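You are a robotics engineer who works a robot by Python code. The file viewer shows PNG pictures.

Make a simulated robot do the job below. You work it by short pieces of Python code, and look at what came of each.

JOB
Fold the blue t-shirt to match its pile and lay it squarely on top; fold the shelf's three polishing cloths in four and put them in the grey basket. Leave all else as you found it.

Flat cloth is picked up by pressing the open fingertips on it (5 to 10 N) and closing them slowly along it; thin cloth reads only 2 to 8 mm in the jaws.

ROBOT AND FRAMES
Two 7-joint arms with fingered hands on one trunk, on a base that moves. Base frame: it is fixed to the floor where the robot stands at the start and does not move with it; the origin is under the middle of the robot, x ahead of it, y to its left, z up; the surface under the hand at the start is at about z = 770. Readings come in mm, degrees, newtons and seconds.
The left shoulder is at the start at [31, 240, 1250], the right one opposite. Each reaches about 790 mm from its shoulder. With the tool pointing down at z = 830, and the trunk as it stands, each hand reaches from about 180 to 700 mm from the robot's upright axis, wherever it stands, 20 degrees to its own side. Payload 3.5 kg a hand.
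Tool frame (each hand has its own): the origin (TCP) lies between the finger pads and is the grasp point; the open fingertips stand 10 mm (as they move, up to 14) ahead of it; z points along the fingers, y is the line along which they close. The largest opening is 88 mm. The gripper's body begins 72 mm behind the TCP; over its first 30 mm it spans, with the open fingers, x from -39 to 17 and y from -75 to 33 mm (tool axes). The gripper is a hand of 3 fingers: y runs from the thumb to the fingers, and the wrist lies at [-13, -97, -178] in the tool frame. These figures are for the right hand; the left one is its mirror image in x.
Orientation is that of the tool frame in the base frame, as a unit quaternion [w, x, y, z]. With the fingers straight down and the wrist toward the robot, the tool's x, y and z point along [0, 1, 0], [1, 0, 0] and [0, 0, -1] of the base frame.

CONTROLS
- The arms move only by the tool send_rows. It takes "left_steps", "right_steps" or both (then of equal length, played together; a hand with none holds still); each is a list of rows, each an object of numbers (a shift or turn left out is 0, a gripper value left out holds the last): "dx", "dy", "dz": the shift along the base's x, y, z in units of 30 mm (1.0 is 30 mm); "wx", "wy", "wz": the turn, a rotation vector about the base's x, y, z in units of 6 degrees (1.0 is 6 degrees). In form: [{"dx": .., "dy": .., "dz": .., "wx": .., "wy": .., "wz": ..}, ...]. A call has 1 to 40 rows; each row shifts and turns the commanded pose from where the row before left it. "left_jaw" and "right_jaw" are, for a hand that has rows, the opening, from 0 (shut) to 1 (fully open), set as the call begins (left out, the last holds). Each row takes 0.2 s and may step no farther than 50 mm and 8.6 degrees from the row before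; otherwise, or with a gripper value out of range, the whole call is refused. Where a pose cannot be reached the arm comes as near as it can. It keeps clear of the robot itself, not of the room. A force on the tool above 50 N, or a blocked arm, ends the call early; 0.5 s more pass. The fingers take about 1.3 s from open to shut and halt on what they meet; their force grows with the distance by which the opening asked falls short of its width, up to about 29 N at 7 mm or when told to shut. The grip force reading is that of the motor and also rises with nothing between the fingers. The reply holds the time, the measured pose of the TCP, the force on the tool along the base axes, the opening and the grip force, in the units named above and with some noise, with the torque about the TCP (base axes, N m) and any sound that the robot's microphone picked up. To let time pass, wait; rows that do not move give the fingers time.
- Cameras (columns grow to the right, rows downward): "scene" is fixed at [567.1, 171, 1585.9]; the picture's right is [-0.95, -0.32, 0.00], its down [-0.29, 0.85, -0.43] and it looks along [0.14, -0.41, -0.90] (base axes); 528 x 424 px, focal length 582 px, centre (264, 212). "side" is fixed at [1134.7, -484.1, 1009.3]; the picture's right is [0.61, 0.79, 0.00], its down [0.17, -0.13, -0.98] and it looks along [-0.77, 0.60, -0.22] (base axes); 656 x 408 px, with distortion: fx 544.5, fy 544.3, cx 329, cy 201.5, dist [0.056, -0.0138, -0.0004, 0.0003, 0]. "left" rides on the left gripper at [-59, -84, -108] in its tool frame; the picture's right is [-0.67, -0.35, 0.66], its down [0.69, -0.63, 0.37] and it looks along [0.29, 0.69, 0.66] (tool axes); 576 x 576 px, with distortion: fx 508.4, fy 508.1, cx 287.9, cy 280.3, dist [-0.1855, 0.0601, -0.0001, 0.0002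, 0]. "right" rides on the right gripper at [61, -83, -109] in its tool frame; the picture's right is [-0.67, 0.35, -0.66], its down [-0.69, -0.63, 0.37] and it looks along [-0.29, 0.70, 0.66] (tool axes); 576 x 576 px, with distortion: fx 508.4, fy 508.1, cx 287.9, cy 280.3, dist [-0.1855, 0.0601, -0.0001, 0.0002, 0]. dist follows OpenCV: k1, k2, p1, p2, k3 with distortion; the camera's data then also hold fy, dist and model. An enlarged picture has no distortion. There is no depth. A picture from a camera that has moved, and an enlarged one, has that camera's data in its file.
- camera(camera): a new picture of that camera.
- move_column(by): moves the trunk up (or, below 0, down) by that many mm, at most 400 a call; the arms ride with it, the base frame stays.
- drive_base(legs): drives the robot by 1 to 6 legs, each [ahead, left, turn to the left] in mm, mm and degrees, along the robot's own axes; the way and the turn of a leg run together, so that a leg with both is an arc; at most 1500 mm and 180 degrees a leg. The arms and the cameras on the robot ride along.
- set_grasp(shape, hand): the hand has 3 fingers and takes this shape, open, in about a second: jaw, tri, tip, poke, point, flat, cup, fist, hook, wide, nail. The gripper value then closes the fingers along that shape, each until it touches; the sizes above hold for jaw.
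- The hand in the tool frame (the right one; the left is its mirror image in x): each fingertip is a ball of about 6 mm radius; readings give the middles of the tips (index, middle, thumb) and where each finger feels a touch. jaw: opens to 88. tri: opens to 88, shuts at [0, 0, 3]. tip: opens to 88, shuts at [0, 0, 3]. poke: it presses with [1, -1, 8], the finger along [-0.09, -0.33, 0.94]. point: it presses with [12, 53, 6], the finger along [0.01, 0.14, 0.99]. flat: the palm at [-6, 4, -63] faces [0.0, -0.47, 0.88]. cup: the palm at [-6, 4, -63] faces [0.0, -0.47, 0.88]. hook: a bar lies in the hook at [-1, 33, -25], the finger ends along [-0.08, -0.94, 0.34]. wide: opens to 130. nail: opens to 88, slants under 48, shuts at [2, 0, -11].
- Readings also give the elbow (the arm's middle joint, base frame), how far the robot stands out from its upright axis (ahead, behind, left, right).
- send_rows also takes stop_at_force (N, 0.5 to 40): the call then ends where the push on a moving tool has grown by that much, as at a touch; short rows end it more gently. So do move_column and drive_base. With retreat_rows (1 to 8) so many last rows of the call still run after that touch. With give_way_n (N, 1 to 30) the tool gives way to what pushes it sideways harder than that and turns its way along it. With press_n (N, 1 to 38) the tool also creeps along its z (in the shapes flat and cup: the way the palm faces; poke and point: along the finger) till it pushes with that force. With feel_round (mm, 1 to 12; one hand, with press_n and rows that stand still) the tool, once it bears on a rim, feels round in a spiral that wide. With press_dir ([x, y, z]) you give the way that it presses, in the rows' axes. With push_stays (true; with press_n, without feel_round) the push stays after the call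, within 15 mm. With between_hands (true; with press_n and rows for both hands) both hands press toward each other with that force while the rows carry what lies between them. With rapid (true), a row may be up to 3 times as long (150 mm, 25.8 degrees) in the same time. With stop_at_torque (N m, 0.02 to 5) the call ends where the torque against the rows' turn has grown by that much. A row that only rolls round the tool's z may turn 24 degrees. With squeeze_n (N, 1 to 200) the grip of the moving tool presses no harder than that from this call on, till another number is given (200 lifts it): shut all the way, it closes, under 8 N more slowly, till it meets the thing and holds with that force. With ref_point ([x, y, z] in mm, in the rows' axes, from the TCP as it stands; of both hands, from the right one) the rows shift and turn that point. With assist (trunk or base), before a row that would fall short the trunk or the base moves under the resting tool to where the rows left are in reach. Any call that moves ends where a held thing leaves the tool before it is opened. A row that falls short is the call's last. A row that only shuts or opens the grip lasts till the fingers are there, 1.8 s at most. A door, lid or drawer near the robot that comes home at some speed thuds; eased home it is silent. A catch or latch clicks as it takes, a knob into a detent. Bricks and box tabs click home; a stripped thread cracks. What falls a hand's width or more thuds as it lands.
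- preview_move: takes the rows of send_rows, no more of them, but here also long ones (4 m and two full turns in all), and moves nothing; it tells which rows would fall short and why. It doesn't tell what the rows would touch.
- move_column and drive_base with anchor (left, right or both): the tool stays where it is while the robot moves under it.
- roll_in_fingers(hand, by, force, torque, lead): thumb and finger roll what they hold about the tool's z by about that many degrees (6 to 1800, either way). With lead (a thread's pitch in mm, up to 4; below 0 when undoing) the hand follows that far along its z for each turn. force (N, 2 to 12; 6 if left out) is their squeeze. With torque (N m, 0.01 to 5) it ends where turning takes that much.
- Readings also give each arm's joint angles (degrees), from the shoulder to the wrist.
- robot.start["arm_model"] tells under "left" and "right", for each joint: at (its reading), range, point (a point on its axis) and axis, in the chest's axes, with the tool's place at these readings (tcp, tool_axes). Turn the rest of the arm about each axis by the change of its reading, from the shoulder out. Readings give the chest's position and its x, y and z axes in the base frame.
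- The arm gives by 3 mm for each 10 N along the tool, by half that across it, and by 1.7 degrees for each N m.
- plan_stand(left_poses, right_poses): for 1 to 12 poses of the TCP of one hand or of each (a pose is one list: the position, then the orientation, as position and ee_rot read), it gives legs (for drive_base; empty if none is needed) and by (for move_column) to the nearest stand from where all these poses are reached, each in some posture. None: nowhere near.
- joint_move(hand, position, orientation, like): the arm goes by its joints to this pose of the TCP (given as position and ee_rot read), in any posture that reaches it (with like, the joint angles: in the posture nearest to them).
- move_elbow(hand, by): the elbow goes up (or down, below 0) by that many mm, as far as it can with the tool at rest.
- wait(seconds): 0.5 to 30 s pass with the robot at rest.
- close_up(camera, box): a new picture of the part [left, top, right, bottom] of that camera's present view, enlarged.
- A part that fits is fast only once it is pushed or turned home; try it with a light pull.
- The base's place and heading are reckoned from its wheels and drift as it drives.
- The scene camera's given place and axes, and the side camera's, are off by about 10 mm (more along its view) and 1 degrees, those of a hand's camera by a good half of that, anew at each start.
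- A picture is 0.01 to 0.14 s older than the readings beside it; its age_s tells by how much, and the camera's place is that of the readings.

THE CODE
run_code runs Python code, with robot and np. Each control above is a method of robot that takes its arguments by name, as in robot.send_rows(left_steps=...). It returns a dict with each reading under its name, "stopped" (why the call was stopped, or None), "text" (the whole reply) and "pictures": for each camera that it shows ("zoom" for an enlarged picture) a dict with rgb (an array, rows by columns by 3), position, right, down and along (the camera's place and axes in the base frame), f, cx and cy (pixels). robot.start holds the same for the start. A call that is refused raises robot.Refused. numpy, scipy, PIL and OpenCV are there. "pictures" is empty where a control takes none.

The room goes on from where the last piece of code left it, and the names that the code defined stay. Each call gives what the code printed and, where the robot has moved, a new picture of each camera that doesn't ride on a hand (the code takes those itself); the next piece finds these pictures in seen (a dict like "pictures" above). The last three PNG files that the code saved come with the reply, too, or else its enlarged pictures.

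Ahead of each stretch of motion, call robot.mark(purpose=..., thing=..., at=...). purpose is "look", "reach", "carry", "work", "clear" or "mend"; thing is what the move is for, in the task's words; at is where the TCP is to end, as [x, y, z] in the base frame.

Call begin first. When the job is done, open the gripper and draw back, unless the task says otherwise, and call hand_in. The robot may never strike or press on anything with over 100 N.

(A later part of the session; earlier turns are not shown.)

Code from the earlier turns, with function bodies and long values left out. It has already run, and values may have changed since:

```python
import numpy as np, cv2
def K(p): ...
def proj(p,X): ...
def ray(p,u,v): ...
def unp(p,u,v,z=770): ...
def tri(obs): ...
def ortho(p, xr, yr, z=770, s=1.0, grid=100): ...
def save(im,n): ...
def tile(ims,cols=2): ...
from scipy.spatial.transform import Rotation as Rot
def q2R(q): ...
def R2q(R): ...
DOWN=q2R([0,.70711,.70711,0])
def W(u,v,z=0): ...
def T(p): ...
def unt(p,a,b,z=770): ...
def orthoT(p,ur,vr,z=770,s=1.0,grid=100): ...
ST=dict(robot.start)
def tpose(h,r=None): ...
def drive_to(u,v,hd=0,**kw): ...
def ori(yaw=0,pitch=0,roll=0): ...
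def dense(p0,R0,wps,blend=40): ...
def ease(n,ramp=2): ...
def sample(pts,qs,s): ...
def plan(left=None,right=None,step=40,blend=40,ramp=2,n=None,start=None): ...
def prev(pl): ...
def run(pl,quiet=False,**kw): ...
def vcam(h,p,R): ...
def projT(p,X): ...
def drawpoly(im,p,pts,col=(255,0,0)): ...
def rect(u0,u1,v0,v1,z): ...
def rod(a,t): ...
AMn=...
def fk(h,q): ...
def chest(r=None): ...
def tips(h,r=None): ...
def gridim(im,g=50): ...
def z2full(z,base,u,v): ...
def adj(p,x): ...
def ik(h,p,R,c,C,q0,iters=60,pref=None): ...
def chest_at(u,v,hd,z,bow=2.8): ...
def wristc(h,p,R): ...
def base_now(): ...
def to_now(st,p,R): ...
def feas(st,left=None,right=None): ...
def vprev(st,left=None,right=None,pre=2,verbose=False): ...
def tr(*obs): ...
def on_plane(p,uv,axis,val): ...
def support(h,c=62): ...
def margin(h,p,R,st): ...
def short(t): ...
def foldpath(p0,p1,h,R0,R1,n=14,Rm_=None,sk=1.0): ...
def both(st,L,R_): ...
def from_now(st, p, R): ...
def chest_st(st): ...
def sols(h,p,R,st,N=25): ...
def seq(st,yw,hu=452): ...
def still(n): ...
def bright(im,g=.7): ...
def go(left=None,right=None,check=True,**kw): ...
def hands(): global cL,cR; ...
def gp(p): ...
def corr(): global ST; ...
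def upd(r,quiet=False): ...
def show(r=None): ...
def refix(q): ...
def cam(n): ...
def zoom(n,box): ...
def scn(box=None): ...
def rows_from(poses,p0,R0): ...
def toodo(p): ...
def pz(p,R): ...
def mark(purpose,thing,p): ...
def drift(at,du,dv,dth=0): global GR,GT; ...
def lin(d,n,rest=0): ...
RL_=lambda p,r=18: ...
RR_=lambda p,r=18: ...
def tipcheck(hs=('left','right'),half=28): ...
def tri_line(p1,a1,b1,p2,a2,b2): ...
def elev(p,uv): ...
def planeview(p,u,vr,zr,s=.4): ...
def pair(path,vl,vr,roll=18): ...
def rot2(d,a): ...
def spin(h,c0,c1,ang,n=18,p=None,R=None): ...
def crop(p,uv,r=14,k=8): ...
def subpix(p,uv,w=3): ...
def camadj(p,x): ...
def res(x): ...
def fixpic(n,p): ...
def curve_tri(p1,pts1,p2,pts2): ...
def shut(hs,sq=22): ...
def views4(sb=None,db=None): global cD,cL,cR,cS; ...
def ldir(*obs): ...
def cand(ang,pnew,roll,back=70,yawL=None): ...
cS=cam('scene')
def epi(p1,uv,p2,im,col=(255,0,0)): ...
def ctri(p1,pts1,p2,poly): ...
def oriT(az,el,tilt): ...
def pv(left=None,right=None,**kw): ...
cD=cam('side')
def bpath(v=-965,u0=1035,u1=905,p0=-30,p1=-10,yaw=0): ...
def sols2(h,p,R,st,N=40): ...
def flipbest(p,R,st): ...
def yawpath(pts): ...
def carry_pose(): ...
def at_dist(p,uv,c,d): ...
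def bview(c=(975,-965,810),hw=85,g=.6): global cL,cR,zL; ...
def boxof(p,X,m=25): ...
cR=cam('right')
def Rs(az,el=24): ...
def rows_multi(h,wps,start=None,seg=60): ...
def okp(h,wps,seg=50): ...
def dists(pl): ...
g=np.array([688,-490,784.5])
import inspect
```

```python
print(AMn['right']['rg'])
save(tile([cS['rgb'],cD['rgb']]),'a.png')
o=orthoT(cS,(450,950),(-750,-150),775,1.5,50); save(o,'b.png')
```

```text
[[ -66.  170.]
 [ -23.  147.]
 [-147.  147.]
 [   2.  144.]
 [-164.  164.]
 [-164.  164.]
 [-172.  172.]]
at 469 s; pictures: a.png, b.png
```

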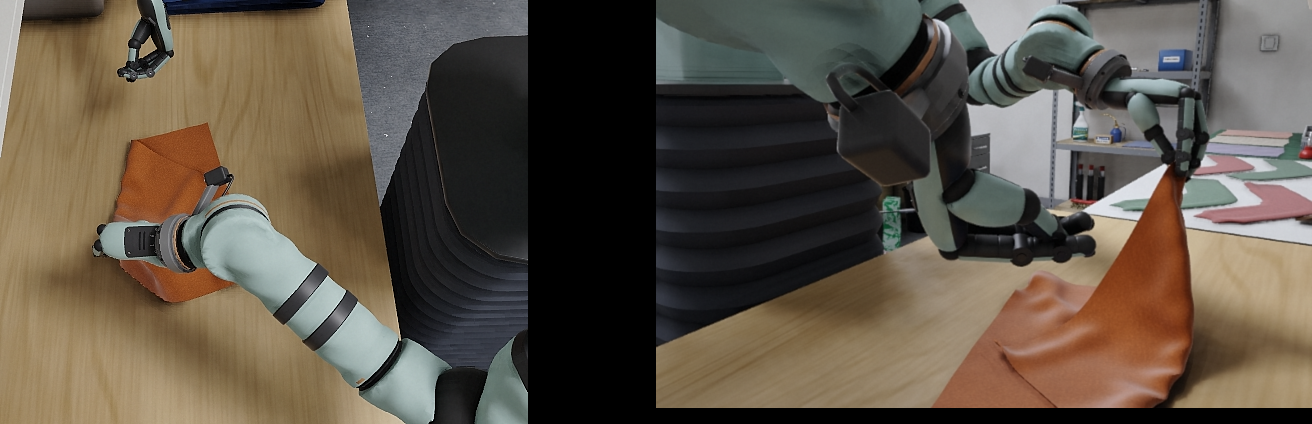

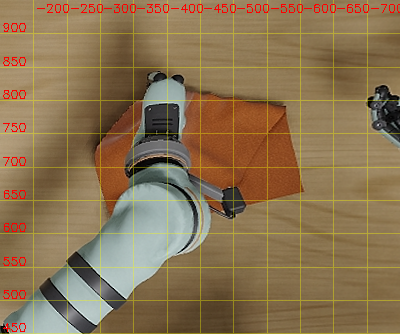

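```python
st=base_now(); c_,C_=chest_st(st); print(st,c_)
qn=np.array(ST['right_joints'] if 'right_joints' in ST else [65,52,-86,68,158,-48,164],float)
print([k for k in ST.keys()])
tp=(690,-520,900); tR=ori(-25,0,0)
S=sols2('right',tp,tR,st,80)
S.sort(key=lambda s:np.abs(s[1]-qn).max())
for m,q,e in S[:40]: print(round(m),q.round(),e.round(),np.abs(q-qn).max().round())
```

```text
(np.float64(201.09406544157153), np.float64(-398.2442503894421), np.float64(-1.8000000000000007), np.float64(1254.3000000000002)) [ 185.62168332 -399.84905303 1254.3       ]
['stopped', 'text', 'time', 'left_position', 'left_ee_rot', 'left_wrist_force', 'left_torque', 'left_grip_width', 'left_finger_force', 'left_shape', 'left_fingertips', 'left_joint angles', 'left_elbow', 'right_position', 'right_ee_rot', 'right_wrist_force', 'right_torque', 'right_grip_width', 'right_finger_force', 'right_shape', 'right_fingertips', 'right_joint angles', 'right_elbow', 'trunk travel left (down, up)', 'robot x, y, heading', 'stands out', 'chest position', 'chest axes', 'pictures', 'arm_model', "left joints allow a turn about the tool's z of", "right joints allow a turn about the tool's z of", 'the left hand was carried 47.0 mm aside', 'left_mean force', 'right_mean force', 'cut short', 'left_still pressing with', 'right_still pressing with', 'left_touch', 'stops so far', 'stopped in leg 1', 'the trunk leant on something, up to 6 N', 'right_touch']
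3 [ 111.   14. -144.   96.   73.  -48.  161.] [ 528. -585. 1340.] 85.0
3 [ 111.   14. -144.   96.   73.  -48.  161.] [ 528. -585. 1340.] 85.0
4 [ 111.   15. -143.   96.   73.  -50.  161.] [ 529. -591. 1338.] 85.0
11 [ 107.   20. -136.   96.   73.  -57.  158.] [ 534. -620. 1327.] 85.0
12 [ 106.   21. -135.   96.   73.  -58.  157.] [ 535. -625. 1324.] 85.0
14 [ 104.   23. -133.   96.   73.  -61.  156.] [ 536. -635. 1319.] 85.0
21 [  94.   31. -118.   96.   71.  -75.  151.] [ 535. -686. 1280.] 87.0
24 [  86.   34. -108.   97.   70.  -83.  148.] [ 529. -711. 1249.] 88.0
28 [ 79.  36. -99.  97.  68. -90. 144.] [ 520. -729. 1219.] 90.0
34 [  67.   36.  -84.   97.   64. -100.  138.] [ 501. -746. 1168.] 94.0
38 [  59.   34.  -73.   97.   61. -106.  134.] [ 483. -749. 1131.] 97.0
47 [  48.   29.  -58.   96.   53. -113.  125.] [ 452. -739. 1079.] 105.0
48 [  47.   29.  -57.   96.   52. -113.  124.] [ 449. -737. 1074.] 106.0
48 [  45.   28.  -55.   96.   51. -114.  122.] [ 445. -734. 1068.] 107.0
40 [  35.   17.  -40.   96.   38. -117.  108.] [ 406. -697. 1019.] 120.0
36 [  32.   13.  -35.   96.   33. -116.  102.] [ 393. -680. 1007.] 125.0
34 [  31.   11.  -33.   96.   30. -116.   99.] [ 387. -672. 1002.] 128.0
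33 [  30.   10.  -31.   96.   29. -115.   98.] [ 383. -666.  999.] 129.0
32 [  29.    9.  -30.   95.   28. -115.   96.] [ 381. -663.  997.] 130.0
30 [  29.    7.  -29.   95.   26. -114.   94.] [ 377. -656.  994.] 132.0
30 [  28.    7.  -28.   95.   25. -114.   94.] [ 376. -654.  994.] 133.0
25 [  26.    2.  -24.   95.   19. -112.   87.] [ 363. -631.  987.] 139.0
24 [  26.    1.  -22.   95.   17. -111.   85.] [ 361. -626.  985.] 141.0
20 [  24.   -3.  -19.   95.   13. -109.   80.] [ 353. -609.  983.] 145.0
4 [ 21. -19.  -5.  95.  -6. -98.  60.] [ 327. -538.  990.] 164.0
3 [ 21. -20.  -4.  95.  -8. -97.  59.] [ 326. -531.  992.] 166.0
3 [ 21. -20.  -4.  95.  -8. -97.  59.] [ 326. -531.  992.] 166.0
3 [ 21. -20.  -4.  95.  -8. -97.  59.] [ 326. -531.  992.] 166.0
3 [ 21. -20.  -4.  95.  -8. -97.  59.] [ 326. -531.  992.] 166.0
3 [ 21. -20.  -4.  95.  -8. -97.  59.] [ 326. -531.  992.] 166.0
3 [ 21. -20.  -4.  95.  -8. -97.  59.] [ 326. -531.  992.] 166.0
3 [ 21. -20.  -4.  95.  -8. -97.  59.] [ 326. -531.  992.] 166.0
3 [ 21. -20.  -4.  95.  -8. -97.  59.] [ 326. -531.  992.] 166.0
3 [ 21. -20.  -4.  95.  -8. -97.  59.] [ 326. -531.  992.] 166.0
3 [ 21. -20.  -4.  95.  -8. -97.  59.] [ 326. -531.  992.] 166.0
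3 [ 21. -20.  -4.  95.  -8. -97.  59.] [ 326. -531.  992.] 166.0
3 [ 111.   14. -144.   96. -132.   48.  -44.] [ 528. -585. 1341.] 290.0
4 [ 111.   15. -143.   96. -133.   50.  -45.] [ 529. -591. 1339.] 291.0
3 [  49.   30.  -60.   96.  161.  112. -127.] [ 456. -741. 1085.] 291.0
3 [  49.   30.  -60.   96.  161.  112. -128.] [ 456. -741. 1085.] 292.0
at 469 s; pictures: none, as the robot has not moved
```

```python
qn=np.array(ST['right_joint angles'],float); print(qn)
def fkT(h,q,st=None):
    c,C=chest_st(st or base_now()); t,Rt,pts,ax=fk(h,q); return c+C@t, Rot.from_matrix(C@Rt), c+pts@C.T
def ypr(R): return (R*DOWN.inv()).as_euler('ZYX',degrees=True).round()
print(fkT('right',qn)[0], tpose('right')[0])
qt=np.array([59,34,-73,97,61,-106,134.])
for s in np.linspace(0,1,9):
    p,R,pts=fkT('right',qn+(qt-qn)*s); M=R.as_matrix()
    print(round(s,2),p.round(),ypr(R),'z',M[:,2].round(2),'y',M[:,1].round(2),'wrist',(p+R.apply([-13,-97,-178])).round(),'cam',(p+R.apply([61,-83,-109])).round())
```

```text
[ 64.8  52.3 -85.9  67.8 157.7 -48.2 163.5]
[ 768.4183097  -593.146819    922.74525791] [ 770.07125366 -594.18265727  920.2       ]
0.0 [ 768. -593.  923.] [154.  47. -64.] z [ 0.69  0.66 -0.3 ] y [-0.61  0.3  -0.73] wrist [ 701. -731. 1056.] cam [ 769. -732.  979.]
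0.12 [ 727. -558.  904.] [-179.   53.  -54.] z [ 0.46  0.82 -0.35] y [-0.6  -0.01 -0.8 ] wrist [ 694. -695. 1051.] cam [ 766. -682.  980.]
0.25 [ 689. -537.  887.] [-147.   57.  -39.] z [ 0.21  0.88 -0.43] y [-0.46 -0.3  -0.84] wrist [ 686. -660. 1048.] cam [ 757. -631.  982.]
0.38 [ 661. -527.  872.] [-115.   55.  -22.] z [-0.02  0.85 -0.53] y [-0.24 -0.52 -0.82] wrist [ 675. -626. 1048.] cam [ 742. -583.  985.]
0.5 [ 644. -524.  860.] [-86.  49.  -8.] z [-0.19  0.74 -0.65] y [ 0.04 -0.65 -0.76] wrist [ 662. -594. 1050.] cam [ 721. -540.  988.]
0.62 [ 640. -525.  855.] [-64.  39.  -1.] z [-0.28  0.57 -0.77] y [ 0.33 -0.7  -0.63] wrist [ 647. -564. 1055.] cam [ 698. -502.  992.]
0.75 [ 649. -525.  859.] [-48.  28.   3.] z [-0.28  0.37 -0.89] y [ 0.6  -0.66 -0.46] wrist [ 631. -536. 1061.] cam [ 676. -471.  997.]
0.88 [ 666. -522.  874.] [-35.  14.   3.] z [-0.18  0.18 -0.97] y [ 0.79 -0.56 -0.25] wrist [ 613. -510. 1070.] cam [ 655. -446. 1003.]
1.0 [ 687. -514.  901.] [-25.   1.   1.] z [-0.01  0.01 -1.  ] y [ 0.91 -0.42 -0.01] wrist [ 595. -487. 1080.] cam [ 639. -425. 1012.]
at 469 s; pictures: none, as the robot has not moved
```

```python
pL,RL=tpose('left'); print('Lcam',(pL+RL.apply([-59,-84,-108])).round(),'Lwrist',(pL+RL.apply([13,-97,-178])).round())
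def jpath(h,q0,q1,n=8,off=(0,0,0)):
    out=[]
    for s in np.linspace(0,1,n+1)[1:]:
        p,R,_=fkT(h,q0+(q1-q0)*s); out.append((p+np.array(off)*np.sin(np.pi*s),R))
    return out
for yaw in (-25,-40,-10):
    q1,e,_=ik('right',(690,-520,880),ori(yaw,0,0),c_,C_,qt); print(yaw,q1.round(),e)
    w=jpath('right',qn,q1,6,(25,-30,20))
    pl=pv(right=w,step=40)
    w2=w+[((688,-490,830),ori(yaw,0,0)),((688,-490,785),None)]
    pl=pv(right=w2,step=40)
    print('cam at grasp',(np.array([688,-490,785])+ori(yaw,0,0).apply([61,-83,-109])).round())
```

```text
Lcam [ 649. -363. 1001.] Lwrist [ 611. -276. 1037.]
-25 [  58.   33.  -75.   94.   57. -103.  133.] 0.016602949698403785
24 rows: every row is in reach
27 rows: every row is in reach
cam at grasp [ 639. -400.  894.]
-40 [  58.   28.  -72.   89.   65. -116.  149.] 0.1481414908955151
23 rows: every row is in reach
26 rows: every row is in reach
cam at grasp [ 664. -390.  894.]
-10 [ 58.  38. -77.  97.  51. -88. 116.] 0.020820179707647473
26 rows: every row is in reach
29 rows: every row is in reach
cam at grasp [ 617. -416.  894.]
at 472 s; pictures: scene, side
```

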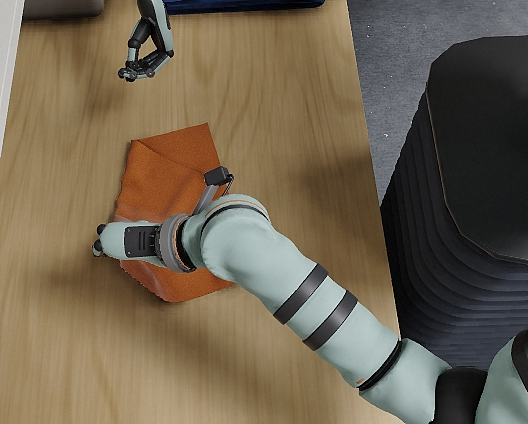

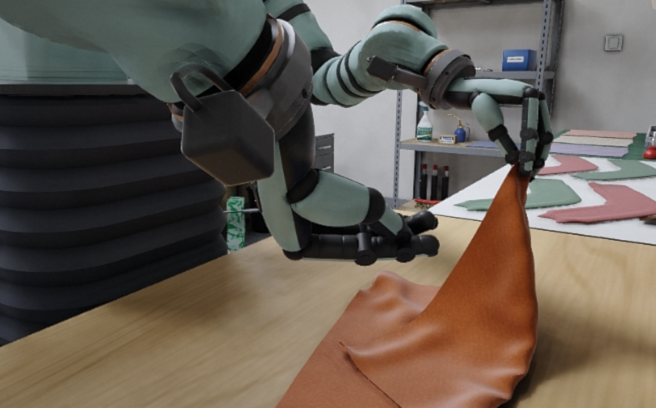

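```python
q1,e,_=ik('right',(690,-560,865),ori(-25,0,0),c_,C_,qt); print(q1.round(),e)
w=jpath('right',qn,q1,6,(25,-20,25))+[((688,-500,825),ori(-25,0,0))]
P,Q=dense(*tpose('right'),w,40); Rs=Rot.from_quat(Q)
camp=P+Rs.apply([61,-83,-109]); Lc=pL+RL.apply([-59,-84,-108])
print('min cam-cam',np.linalg.norm(camp-Lc,axis=1).min(),'min finger z',min((P+Rs.apply([0,62,9]))[:,2].min(),(P+Rs.apply([0,62,-60]))[:,2].min()))
pl=pv(right=w,step=40)
if pl:
    mark('mend','orange polishing cloth',(688,-500,825)); run(pl,right_jaw=0.35); views4()
```

```text
[ 55.  39. -75.  95.  54. -96. 129.] 0.08577481870423327
min cam-cam 82.34998639895083 min finger z 812.4479059955063
26 rows: every row is in reach
t 480.0 stopped: None
  left p [ 769.3 -326.8  920.2] ypr [  6.2 -21.9 -18.1] F [-0.1 -2.2 -1.1] w 0.0 gf 25.1 elb [ 394.  -89. 1005.] q [28, 20, -34, 94, 157, 61, -134]
  right p [ 687.6 -499.7  825.3] ypr [-24.9  -0.1  -0.1] F [-2.6 -1.1  1.7] w 11.9 gf 0.2 elb [ 528. -673. 1198.] q [80, 24, -113, 85, 64, -78, 150]
  base [ 201. -398.] -1.8 chest [ 186. -399. 1254.] trav [-330.0, 125.0]
  >> stops so far: 1
at 480 s; pictures: scene, side, h.png
```

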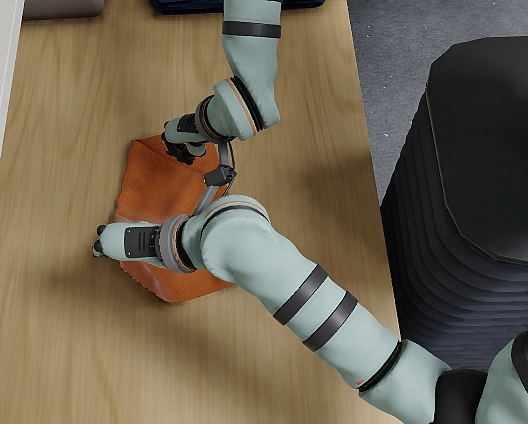

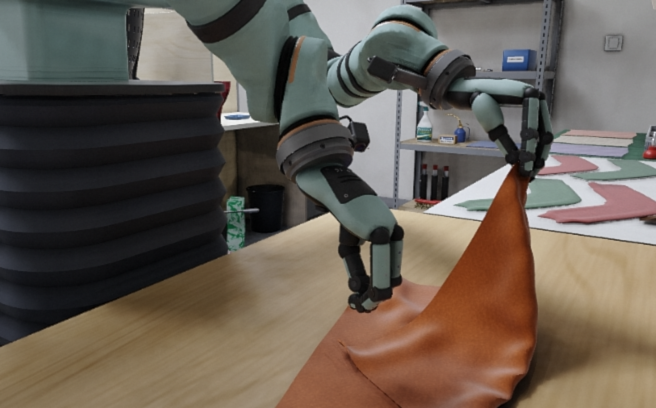

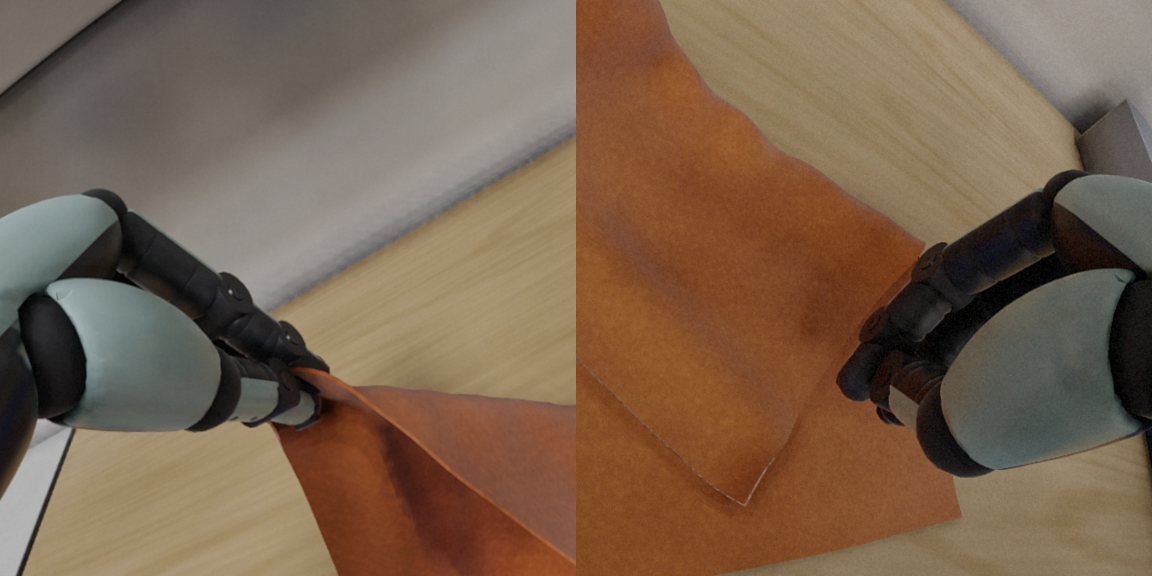

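```python
print(ST['right_fingertips'],tips('right').round(1))
zR=zoom('right',[20,250,340,570]); q=projT(cD,(680,-490,785))[0]; print(q)
zD=zoom('side',[q[0]-75,q[1]-55,q[0]+75,q[1]+38])
save(tile([gridim(bright(zR['rgb'],.75)),gridim(bright(zD['rgb'],.75))]),'a.png')
print(zR['rgb'].shape,zD['rgb'].shape)
print(tr((cR,745-576,505),(cD,340,343)))
```

```text
[[4.9, -3.0, -3.6], [-9.4, -0.8, -6.8], [-1.4, 8.3, -6.4]] [[ 687.  -494.   828.9]
 [ 682.9 -507.9  832.1]
 [ 694.6 -504.4  831.7]]
[364.48116814 348.27456637]
(576, 576, 3) (412, 656, 3)
(array([ 657.2, -490.2,  784. ]), array([0.9, 0.9]))
at 482 s; pictures: a.png
```

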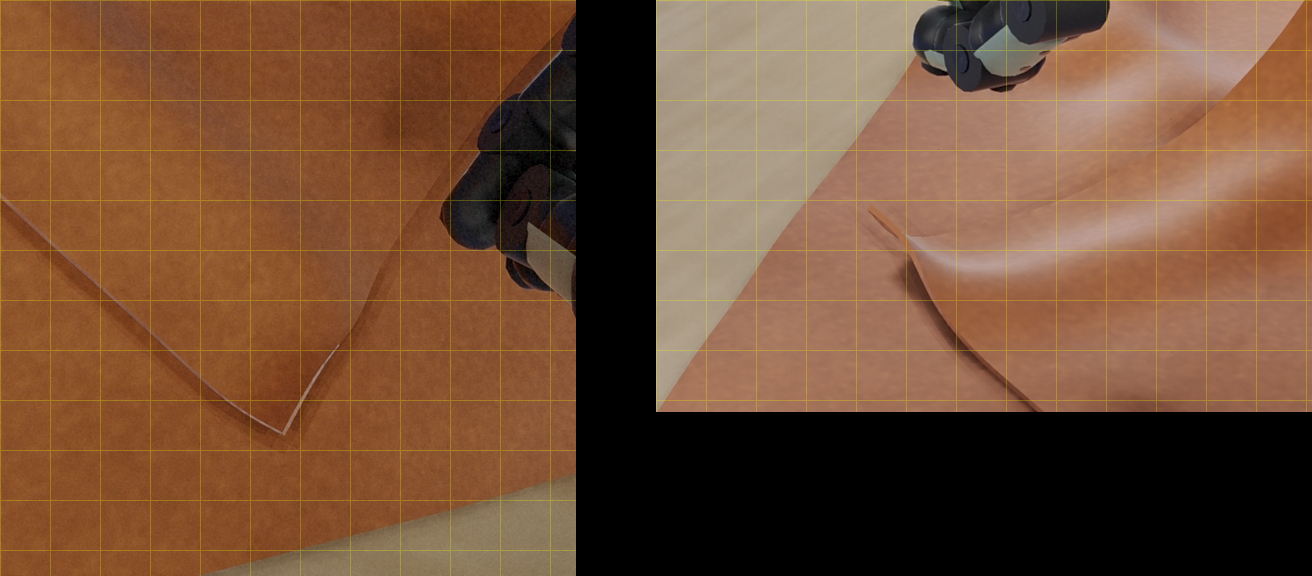

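```python
print('tip',tr((zR,284,433),(zD,214,208)))
print(ctri(zR,[(310,390),(338,347),(360,315),(385,265),(410,220),(440,175)],zD,[(214,208),(250,238),(262,270),(280,305),(305,340),(345,378),(385,411)]))
for uv in [(250,416),(200,377),(150,332),(100,287),(50,241),(0,196)]: print(uv,[on_plane(zR,uv,2,z).round() for z in (775,780,785)])
print('LR corner',on_plane(cR,(961-576,516),2,772).round(),'low edge',on_plane(cR,(720-576,574),2,772).round(),'fold right',on_plane(cR,(924-576,242),2,780).round())
print(ST['text'])
```

```text
tip (array([ 656. , -489.5,  786.3]), array([2., 2.]))
(310, 390) [ 665.7 -494.6  782.4] 0.0 [254. 249.]
(338, 347) [ 675.1 -502.4  777.5] 0.0 [278. 301.]
(360, 315) [ 682.6 -507.8  775.6] 0.0 [300. 333.]
(385, 265) [ 695.  -514.3  773.3] 0.0 [344. 377.]
(410, 220) [ 706.6 -520.4  773. ] 0.3 [385. 411.]
(440, 175) [ 713.6 -525.9  778.3] 4.5 [385. 411.]
[[ 665.7 -494.6  782.4]
 [ 675.1 -502.4  777.5]
 [ 682.6 -507.8  775.6]
 [ 695.  -514.3  773.3]
 [ 706.6 -520.4  773. ]
 [ 713.6 -525.9  778.3]]
(250, 416) [array([ 661., -487.,  775.]), array([ 661., -485.,  780.]), array([ 660., -482.,  785.])]
(200, 377) [array([ 666., -476.,  775.]), array([ 666., -474.,  780.]), array([ 665., -472.,  785.])]
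(150, 332) [array([ 672., -466.,  775.]), array([ 671., -464.,  780.]), array([ 670., -462.,  785.])]
(100, 287) [array([ 678., -456.,  775.]), array([ 677., -454.,  780.]), array([ 676., -453.,  785.])]
(50, 241) [array([ 684., -446.,  775.]), array([ 683., -445.,  780.]), array([ 681., -444.,  785.])]
(0, 196) [array([ 689., -436.,  775.]), array([ 688., -436.,  780.]), array([ 686., -435.,  785.])]
LR corner [ 665. -604.  772.] low edge [ 638. -490.  772.] fold right [ 795. -575.  780.]
time: 480.0
left_position: [806.5, 3.3, 920.2]
left_ee_rot: [0.227, 0.505, 0.828, 0.087]
left_wrist_force: [0.7, -2.1, -1.1]
left_torque: [0.04, -0.11, 0.17]
left_grip_width: 0.0
left_finger_force: 25.1
left_shape: jaw
left_fingertips: [[-5.2, 0.1, 2.5], [10.4, -0.8, 3.9], [3.4, -4.1, 3.9]]
left_joint angles: [28.0, 20.4, -33.9, 93.9, 157.0, 60.7, -133.5]
left_elbow: [366.0, 63.0, 1005.0]
right_position: [804.2, -187.9, 825.3]
right_ee_rot: [0.001, 0.709, 0.705, 0.0]
right_wrist_force: [-2.0, -2.0, 1.7]
right_torque: [0.2, -0.07, 0.18]
right_grip_width: 11.9
right_finger_force: 0.2
right_shape: jaw
right_fingertips: [[4.9, -3.0, -3.6], [-9.4, -0.8, -6.8], [-1.4, 8.3, -6.4]]
right_joint angles: [80.1, 24.1, -112.6, 84.7, 63.7, -77.6, 149.7]
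right_elbow: [731.0, -412.0, 1198.0]
right joints allow a turn about the tool's z of: [40.0, -150.0]
trunk travel left (down, up): [-330.0, 125.0]
robot x, y, heading: [319.6, -298.2, 22.8]
stands out: [590.0, 250.0, 390.0, 340.0]
chest position: [306.0, -305.0, 1253.9]
chest axes: [[0.9205, 0.388, -0.0461], [-0.3884, 0.9215, -0.0002], [0.0424, 0.0181, 0.9989]]
stops so far: 1
at 482 s; pictures: none, as the robot has not moved
```

```python
Rg=ori(14,-20,0)
def tcp_for_thumb(th,R,loc=(0,-21,4)): return np.array(th,float)-R.apply(loc)
p1=tcp_for_thumb((641,-493,803),Rg); print(p1)
pl=pv(right=[(p1,Rg)],step=35)
if pl:
    mark('mend','orange polishing cloth',p1); run(pl,right_jaw=0.6)
    print(ST['right_fingertips'],tips('right').round(1)); views4()
```

```text
[ 658.81993168 -488.55699202  813.94119349]
9 rows: every row is in reach
t 486.4 stopped: None
  left p [ 769.4 -326.9  920.1] ypr [  6.2 -21.9 -18.1] F [-0.  -2.7 -0.4] w 0.0 gf 25.4 elb [ 393.  -90. 1006.] q [28, 20, -34, 94, 157, 60, -133]
  right p [ 659.1 -488.8  814. ] ypr [ 14.  -19.9   0.1] F [-2.2  0.8  1.1] w 14.7 gf 0.2 elb [ 499. -736. 1159.] q [69, 33, -116, 97, 8, -71, 145]
  base [ 201. -398.] -1.8 chest [ 185. -399. 1255.] trav [-330.0, 125.0]
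  >> stops so far: 1
[[4.9, -3.0, -3.6], [-8.6, 1.7, -7.8], [-1.4, 8.3, -6.4]] [[ 653.9 -485.   816.4]
 [ 660.1 -497.4  821.9]
 [ 664.9 -488.8  822.8]]
at 487 s; pictures: scene, side, h.png
```

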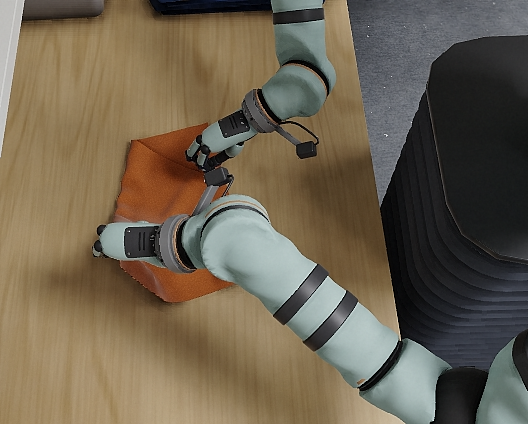

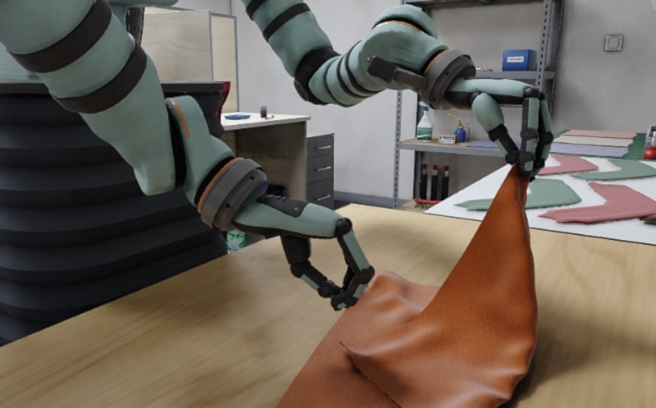

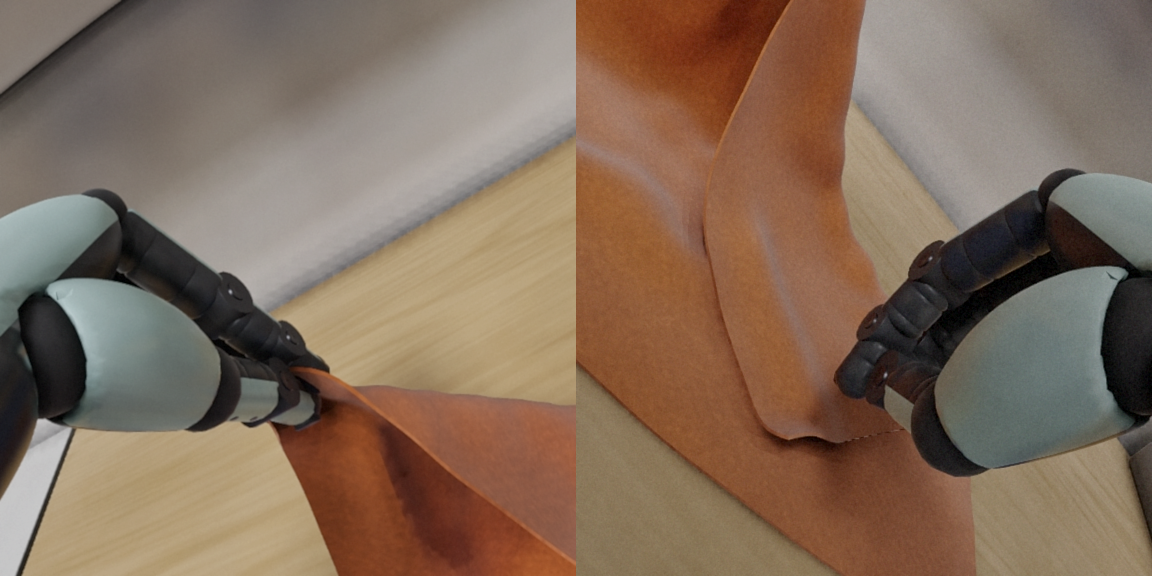

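```python
show(); print(ST['text'])
q=projT(cD,tpose('right')[0])[0]
zD=zoom('side',[q[0]-85,q[1]-75,q[0]+75,q[1]+25])
zR=zoom('right',[230,200,480,450])
save(tile([bright(zD['rgb'],.6),bright(zR['rgb'],.5)]),'a.png')
```

```text
t 486.4 stopped: None
  left p [ 769.4 -326.9  920.1] ypr [  6.2 -21.9 -18.1] F [-0.  -2.7 -0.4] w 0.0 gf 25.4 elb [ 393.  -90. 1006.] q [28, 20, -34, 94, 157, 60, -133]
  right p [ 659.1 -488.8  814. ] ypr [ 14.  -19.9   0.1] F [-2.2  0.8  1.1] w 14.7 gf 0.2 elb [ 499. -736. 1159.] q [69, 33, -116, 97, 8, -71, 145]
  base [ 201. -398.] -1.8 chest [ 185. -399. 1255.] trav [-330.0, 125.0]
  >> stops so far: 1
time: 486.4
left_position: [806.6, 3.2, 920.1]
left_ee_rot: [0.227, 0.505, 0.828, 0.087]
left_wrist_force: [1.0, -2.5, -0.4]
left_torque: [0.19, 0.02, 0.14]
left_grip_width: 0.0
left_finger_force: 25.4
left_shape: jaw
left_fingertips: [[-5.2, 0.1, 2.5], [10.1, 0.2, 4.8], [3.4, -4.1, 3.9]]
left_joint angles: [27.9, 20.3, -33.9, 93.5, 157.0, 60.4, -133.3]
left_elbow: [366.0, 62.0, 1006.0]
right_position: [773.7, -189.9, 814.0]
right_ee_rot: [0.074, 0.427, 0.888, 0.156]
right_wrist_force: [-2.3, -0.1, 1.1]
right_torque: [0.0, -0.07, -0.25]
right_grip_width: 14.7
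right_finger_force: 0.2
right_shape: jaw
right_fingertips: [[4.9, -3.0, -3.6], [-8.6, 1.7, -7.8], [-1.4, 8.3, -6.4]]
right_joint angles: [68.9, 33.1, -115.8, 96.9, 7.8, -71.4, 145.3]
right_elbow: [731.0, -481.0, 1159.0]
right joints allow a turn about the tool's z of: [100.0, -80.0]
trunk travel left (down, up): [-330.0, 125.0]
robot x, y, heading: [319.6, -298.2, 22.8]
stands out: [590.0, 250.0, 390.0, 400.0]
chest position: [305.7, -305.4, 1255.3]
chest axes: [[0.9206, 0.388, -0.045], [-0.3883, 0.9215, -0.0001], [0.0415, 0.0175, 0.999]]
stops so far: 1
at 489 s; pictures: a.png
```

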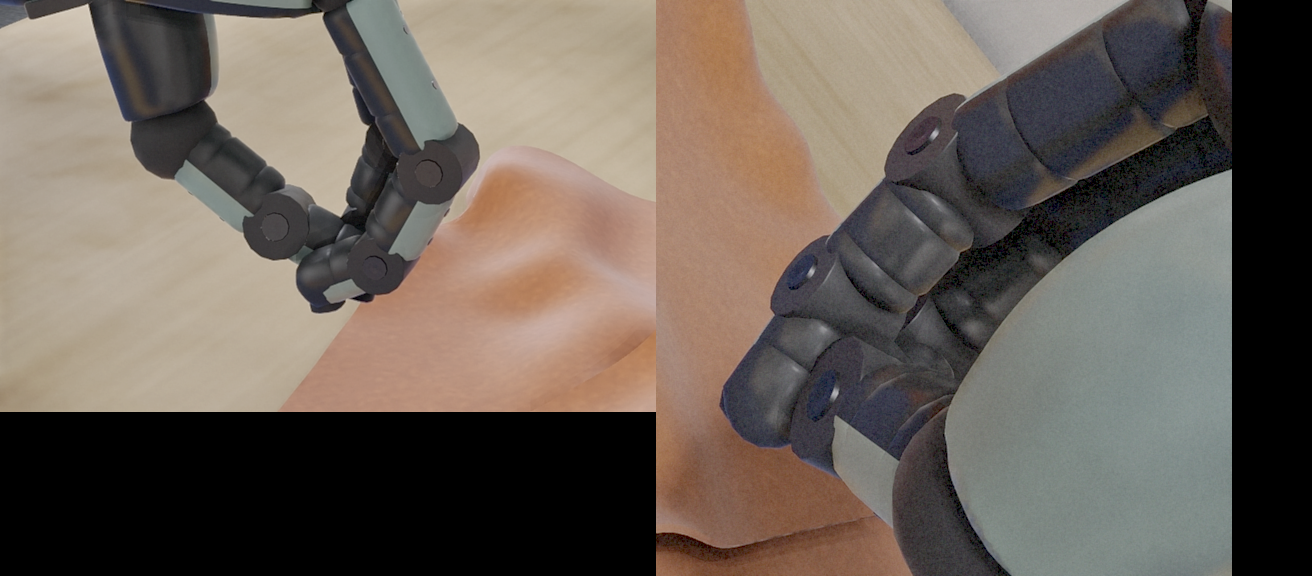

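```python
mark('mend','orange polishing cloth',tpose('right')[0])
r=upd(robot.set_grasp(shape='jaw',hand='right'))
print(ST['right_fingertips'],tips('right').round(1)); views4()
```

```text
t 489.6 stopped: None
  left p [ 769.3 -327.   920.2] ypr [  6.2 -21.9 -18.1] F [ 0.5 -2.   0.5] w 0.0 gf 24.6 elb [ 393.  -90. 1006.] q [28, 20, -34, 94, 157, 60, -133]
  right p [ 659.  -488.9  814. ] ypr [ 14.  -19.9   0.1] F [-1.9  0.7  0.5] w 81.2 gf 0.0 elb [ 499. -736. 1159.] q [69, 33, -116, 97, 8, -71, 145]
  base [ 201. -398.] -1.8 chest [ 185. -399. 1255.] trav [-330.0, 125.0]
  >> stops so far: 1
[[4.8, 44.2, 3.6], [-8.7, 43.9, 3.3], [-0.3, -47.4, 1.7]] [[ 699.4 -473.9  825.7]
 [ 702.3 -487.1  825.8]
 [ 616.4 -499.8  796.3]]
at 490 s; pictures: scene, side, h.png
```

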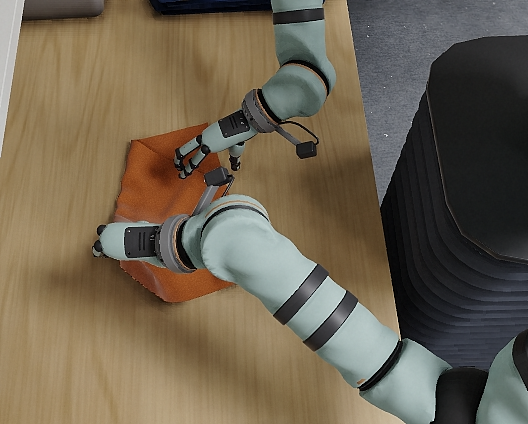

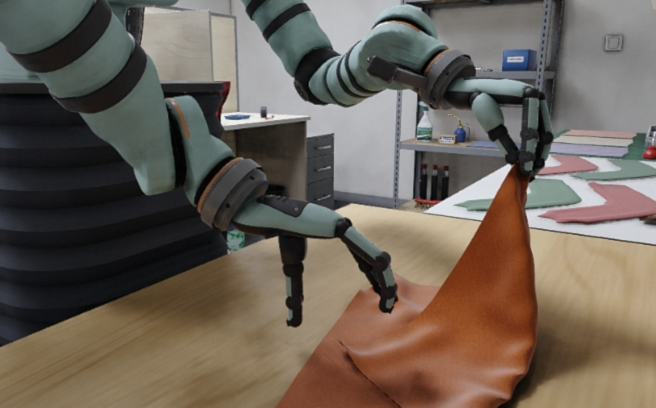

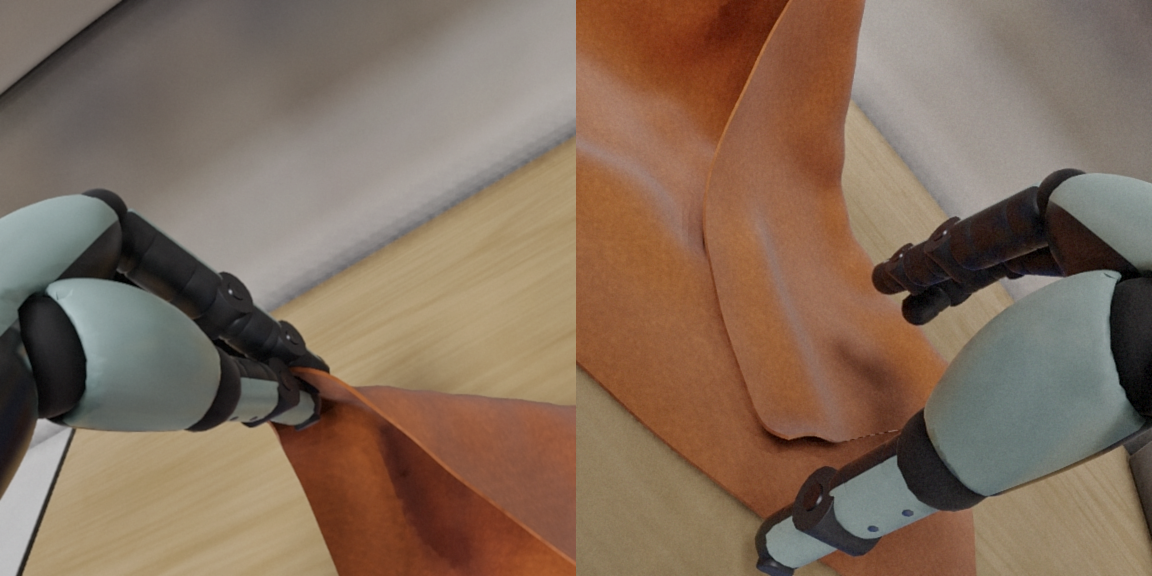

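```python
zR2=zoom('right',[140,340,340,540])
im=bright(zR2['rgb'],.7).copy()
for X in [(656,-489.5,786.3),(665.7,-494.6,782.4),(675.1,-502.4,777.5),(682.6,-507.8,775.6),(666,-474,778),(671,-464,778)]:
    q=projT(zR2,X)[0]; cv2.circle(im,(int(q[0]),int(q[1])),4,(0,255,0),1); print(X,q.round())
save(gridim(im),'a.png')
```

```text
(656, -489.5, 786.3) [228. 264.]
(665.7, -494.6, 782.4) [267. 263.]
(675.1, -502.4, 777.5) [308. 284.]
(682.6, -507.8, 775.6) [344. 288.]
(666, -474, 778) [129. 144.]
(671, -464, 778) [95. 60.]
at 490 s; pictures: a.png
```

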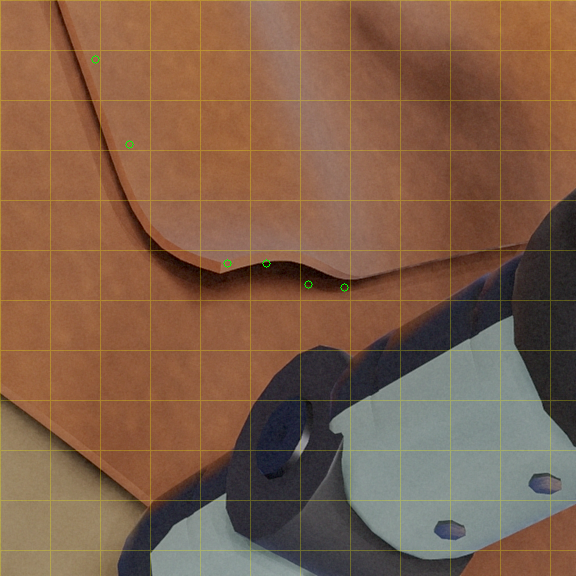

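```python
p1=tcp_for_thumb((641,-493,784),Rg)
mark('reach','orange polishing cloth',tcp_for_thumb((663,-487,780.5),Rg))
pl=plan(right=[(p1,Rg)],step=6,n=6,ramp=1); run(pl,quiet=True,right_jaw=0.35)
print(ST['right_fingertips'],tips('right').round(1),ST['right_grip_width'])
loc=np.array(ST['right_fingertips'][2])
if abs(loc[1]+21)<6:
    pa=tcp_for_thumb((648,-491,780.5),Rg,loc); pb=tcp_for_thumb((663,-487,780.5),Rg,loc)
    pl=plan(right=[(pa,Rg),(pb,Rg)],n=4,blend=3,ramp=1); run(pl)
    print(ST['right_fingertips'],tips('right').round(1))
q=projT(cD,tpose('right')[0])[0]
zD=zoom('side',[q[0]-75,q[1]-55,q[0]+75,q[1]+38]); zR=zoom('right',[150,260,420,530])
save(tile([bright(zD['rgb'],.7),bright(zR['rgb'],.6)]),'a.png')
```

```text
[[5.0, 21.5, 3.1], [-9.4, 21.0, 4.5], [-0.4, -21.3, 2.8]] [[ 677.3 -478.7  799.2]
 [ 680.8 -492.7  797.7]
 [ 639.5 -493.7  784.9]] 28.6
t 492.5 stopped: None
  left p [ 769.3 -326.9  920.2] ypr [  6.2 -21.9 -18.1] F [ 0.5 -2.5 -0.3] w 0.0 gf 25.0 elb [ 394.  -89. 1005.] q [28, 20, -34, 94, 157, 61, -133]
  right p [ 682.1 -482.2  790.7] ypr [ 14.  -20.2  -0.1] F [-1.   0.1  2.1] w 29.5 gf 0.0 elb [ 499. -716. 1143.] q [68, 29, -116, 87, 5, -66, 146]
  base [ 201. -398.] -1.8 chest [ 186. -399. 1254.] trav [-330.0, 125.0]
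  >> stops so far: 1
[[5.0, 21.5, 3.1], [-8.8, 21.2, 2.7], [-0.4, -21.3, 2.8]] [[ 701.5 -472.2  795.2]
 [ 704.4 -485.7  795.5]
 [ 663.8 -487.2  780.7]]
at 492 s; pictures: scene, side, a.png
```

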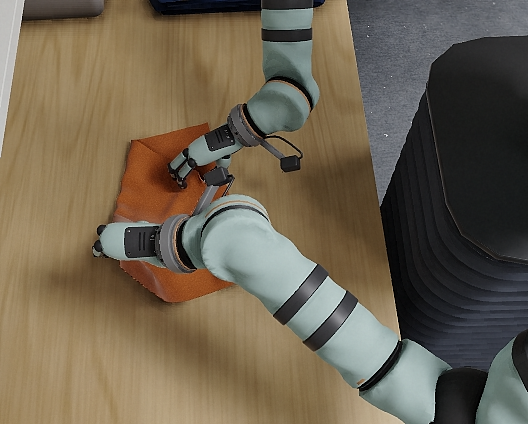

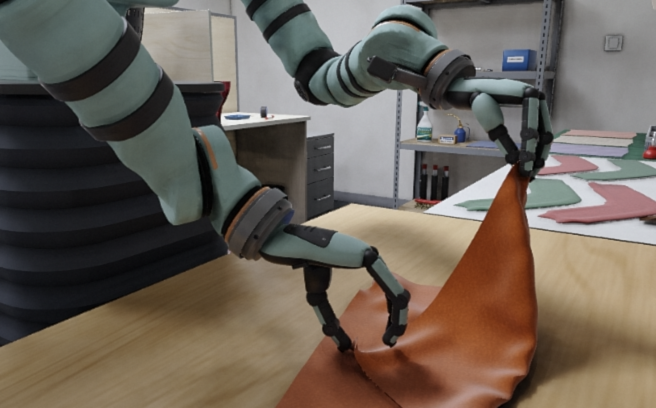

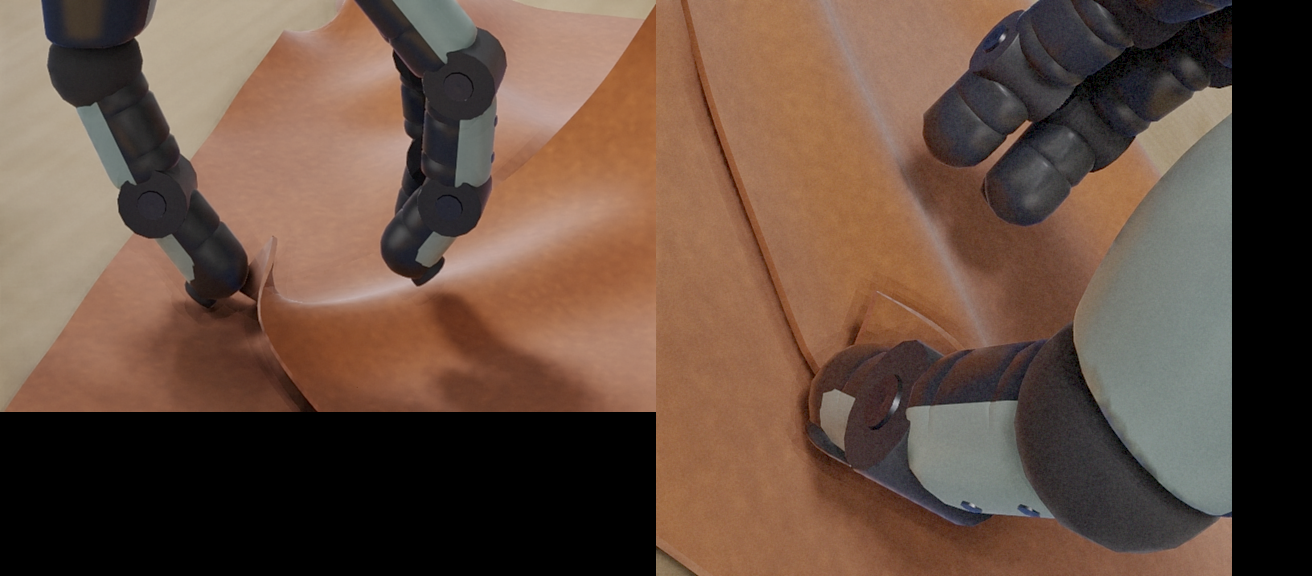

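```python
loc=np.array(ST['right_fingertips'][2]); Rg2=ori(14,-6,0)
pb=tcp_for_thumb((665,-486.5,780.8),Rg2,loc); print(pb)
mark('reach','orange polishing cloth',pb)
run(plan(right=[(pb,Rg2)],n=3,ramp=1),quiet=True)
r=upd(robot.send_rows(right_steps=still(1),right_jaw=0,squeeze_n=13),True)
if ST['right_finger_force']<8: r=upd(robot.send_rows(right_steps=still(3)),True)
show(); print(ST['right_fingertips'],tips('right').round(1))
q=projT(cD,tpose('right')[0])[0]
zD=zoom('side',[q[0]-75,q[1]-55,q[0]+75,q[1]+38]); zR=zoom('right',[150,260,420,530])
save(tile([bright(zD['rgb'],.7),bright(zR['rgb'],.6)]),'a.png')
```

```text
[ 685.17332673 -481.05797928  785.81111757]
t 495.2 stopped: None
  left p [ 769.3 -326.8  920.2] ypr [  6.2 -21.9 -18.1] F [ 0.  -2.3 -1.5] w 0.0 gf 25.1 elb [ 394.  -89. 1005.] q [28, 20, -34, 94, 157, 61, -133]
  right p [ 685.  -480.5  785.9] ypr [14.  -6.4  0. ] F [-0.7 -0.8  1. ] w 0.0 gf 8.9 elb [ 519. -691. 1179.] q [76, 26, -121, 84, 23, -50, 134]
  base [ 201. -398.] -1.8 chest [ 186. -399. 1254.] trav [-330.0, 125.0]
  >> stops so far: 1
[[5.5, 0.6, 2.4], [-9.3, 2.7, 4.2], [-0.7, -6.0, 3.8]] [[ 684.5 -475.   783.6]
 [ 690.3 -488.8  782. ]
 [ 679.7 -482.6  781.5]]
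at 495 s; pictures: scene, side, a.png
```

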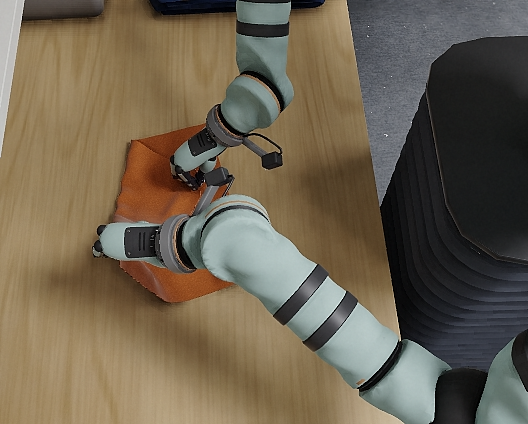

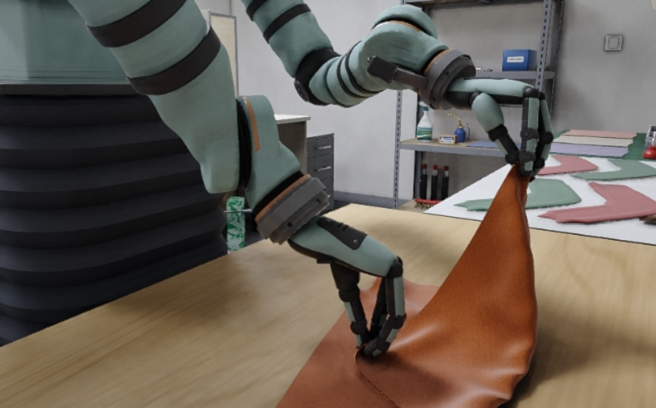

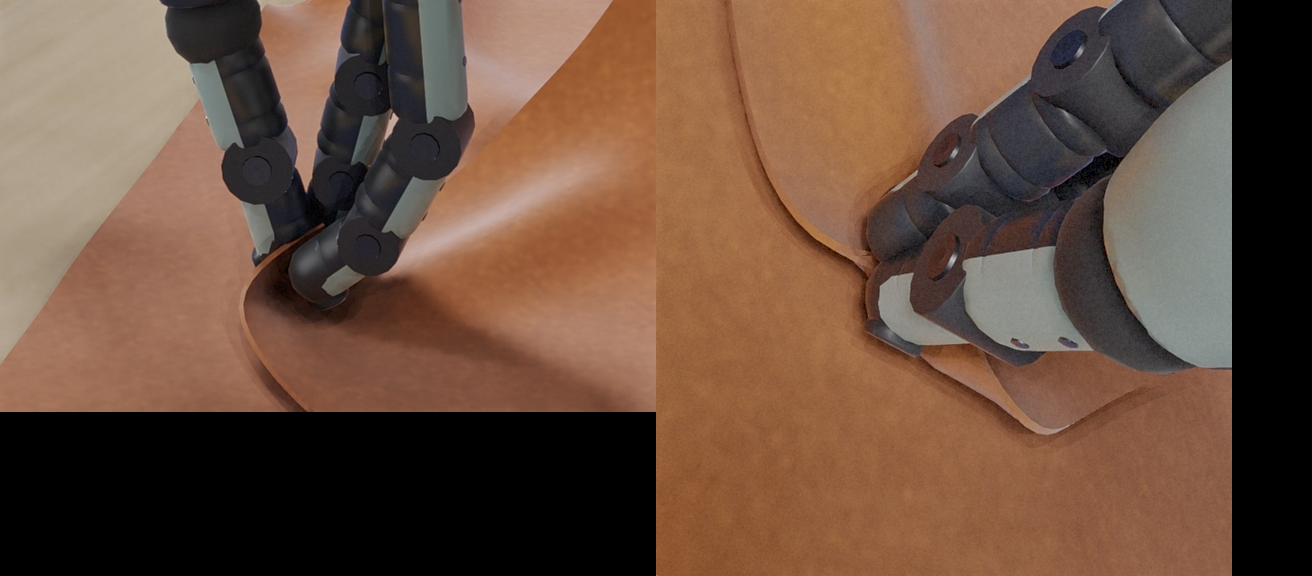

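```python
wl=[((745,-322,912),ori(8,-24,-15)),((688,-320,873),ori(14,-30,-6))]
wr=[((692,-492,825),ori(20,-10,0)),((718,-570,852),ori(40,-24,0))]
pl=pv(left=wl,right=wr,step=16,blend=25)
if pl:
    print(dists(pl)[0])
    mark('work','orange polishing cloth',wr[-1][0]); run(pl); print(ST['right_fingertips'],ST['left_fingertips']); views4()
```

```text
14 rows: every row is in reach
[218. 212. 205. 201. 201. 205. 209. 215. 221. 228. 236. 244. 250. 253.]
t 500.0 stopped: None
  left p [ 688.3 -320.5  872.7] ypr [ 13.8 -29.8  -5.8] F [-0.4 -1.7 -0.3] w 0.0 gf 24.8 elb [ 322. -117.  968.] q [15, 13, -43, 98, 116, 77, -127]
  right p [ 717.8 -570.2  852.2] ypr [ 40.1 -23.5  -0.2] F [-2.2 -0.1  1.8] w 0.0 gf 13.0 elb [ 447. -831. 1170.] q [60, 53, -97, 86, -57, -17, 146]
  base [ 201. -398.] -1.8 chest [ 185. -400. 1255.] trav [-330.0, 125.0]
  >> stops so far: 1
[[4.6, -1.2, 2.5], [-9.4, 1.7, 4.5], [-1.7, -1.5, 2.3]] [[-5.2, 0.1, 2.5], [10.1, 0.2, 4.8], [3.4, -4.1, 3.9]]
at 500 s; pictures: scene, side, h.png
```

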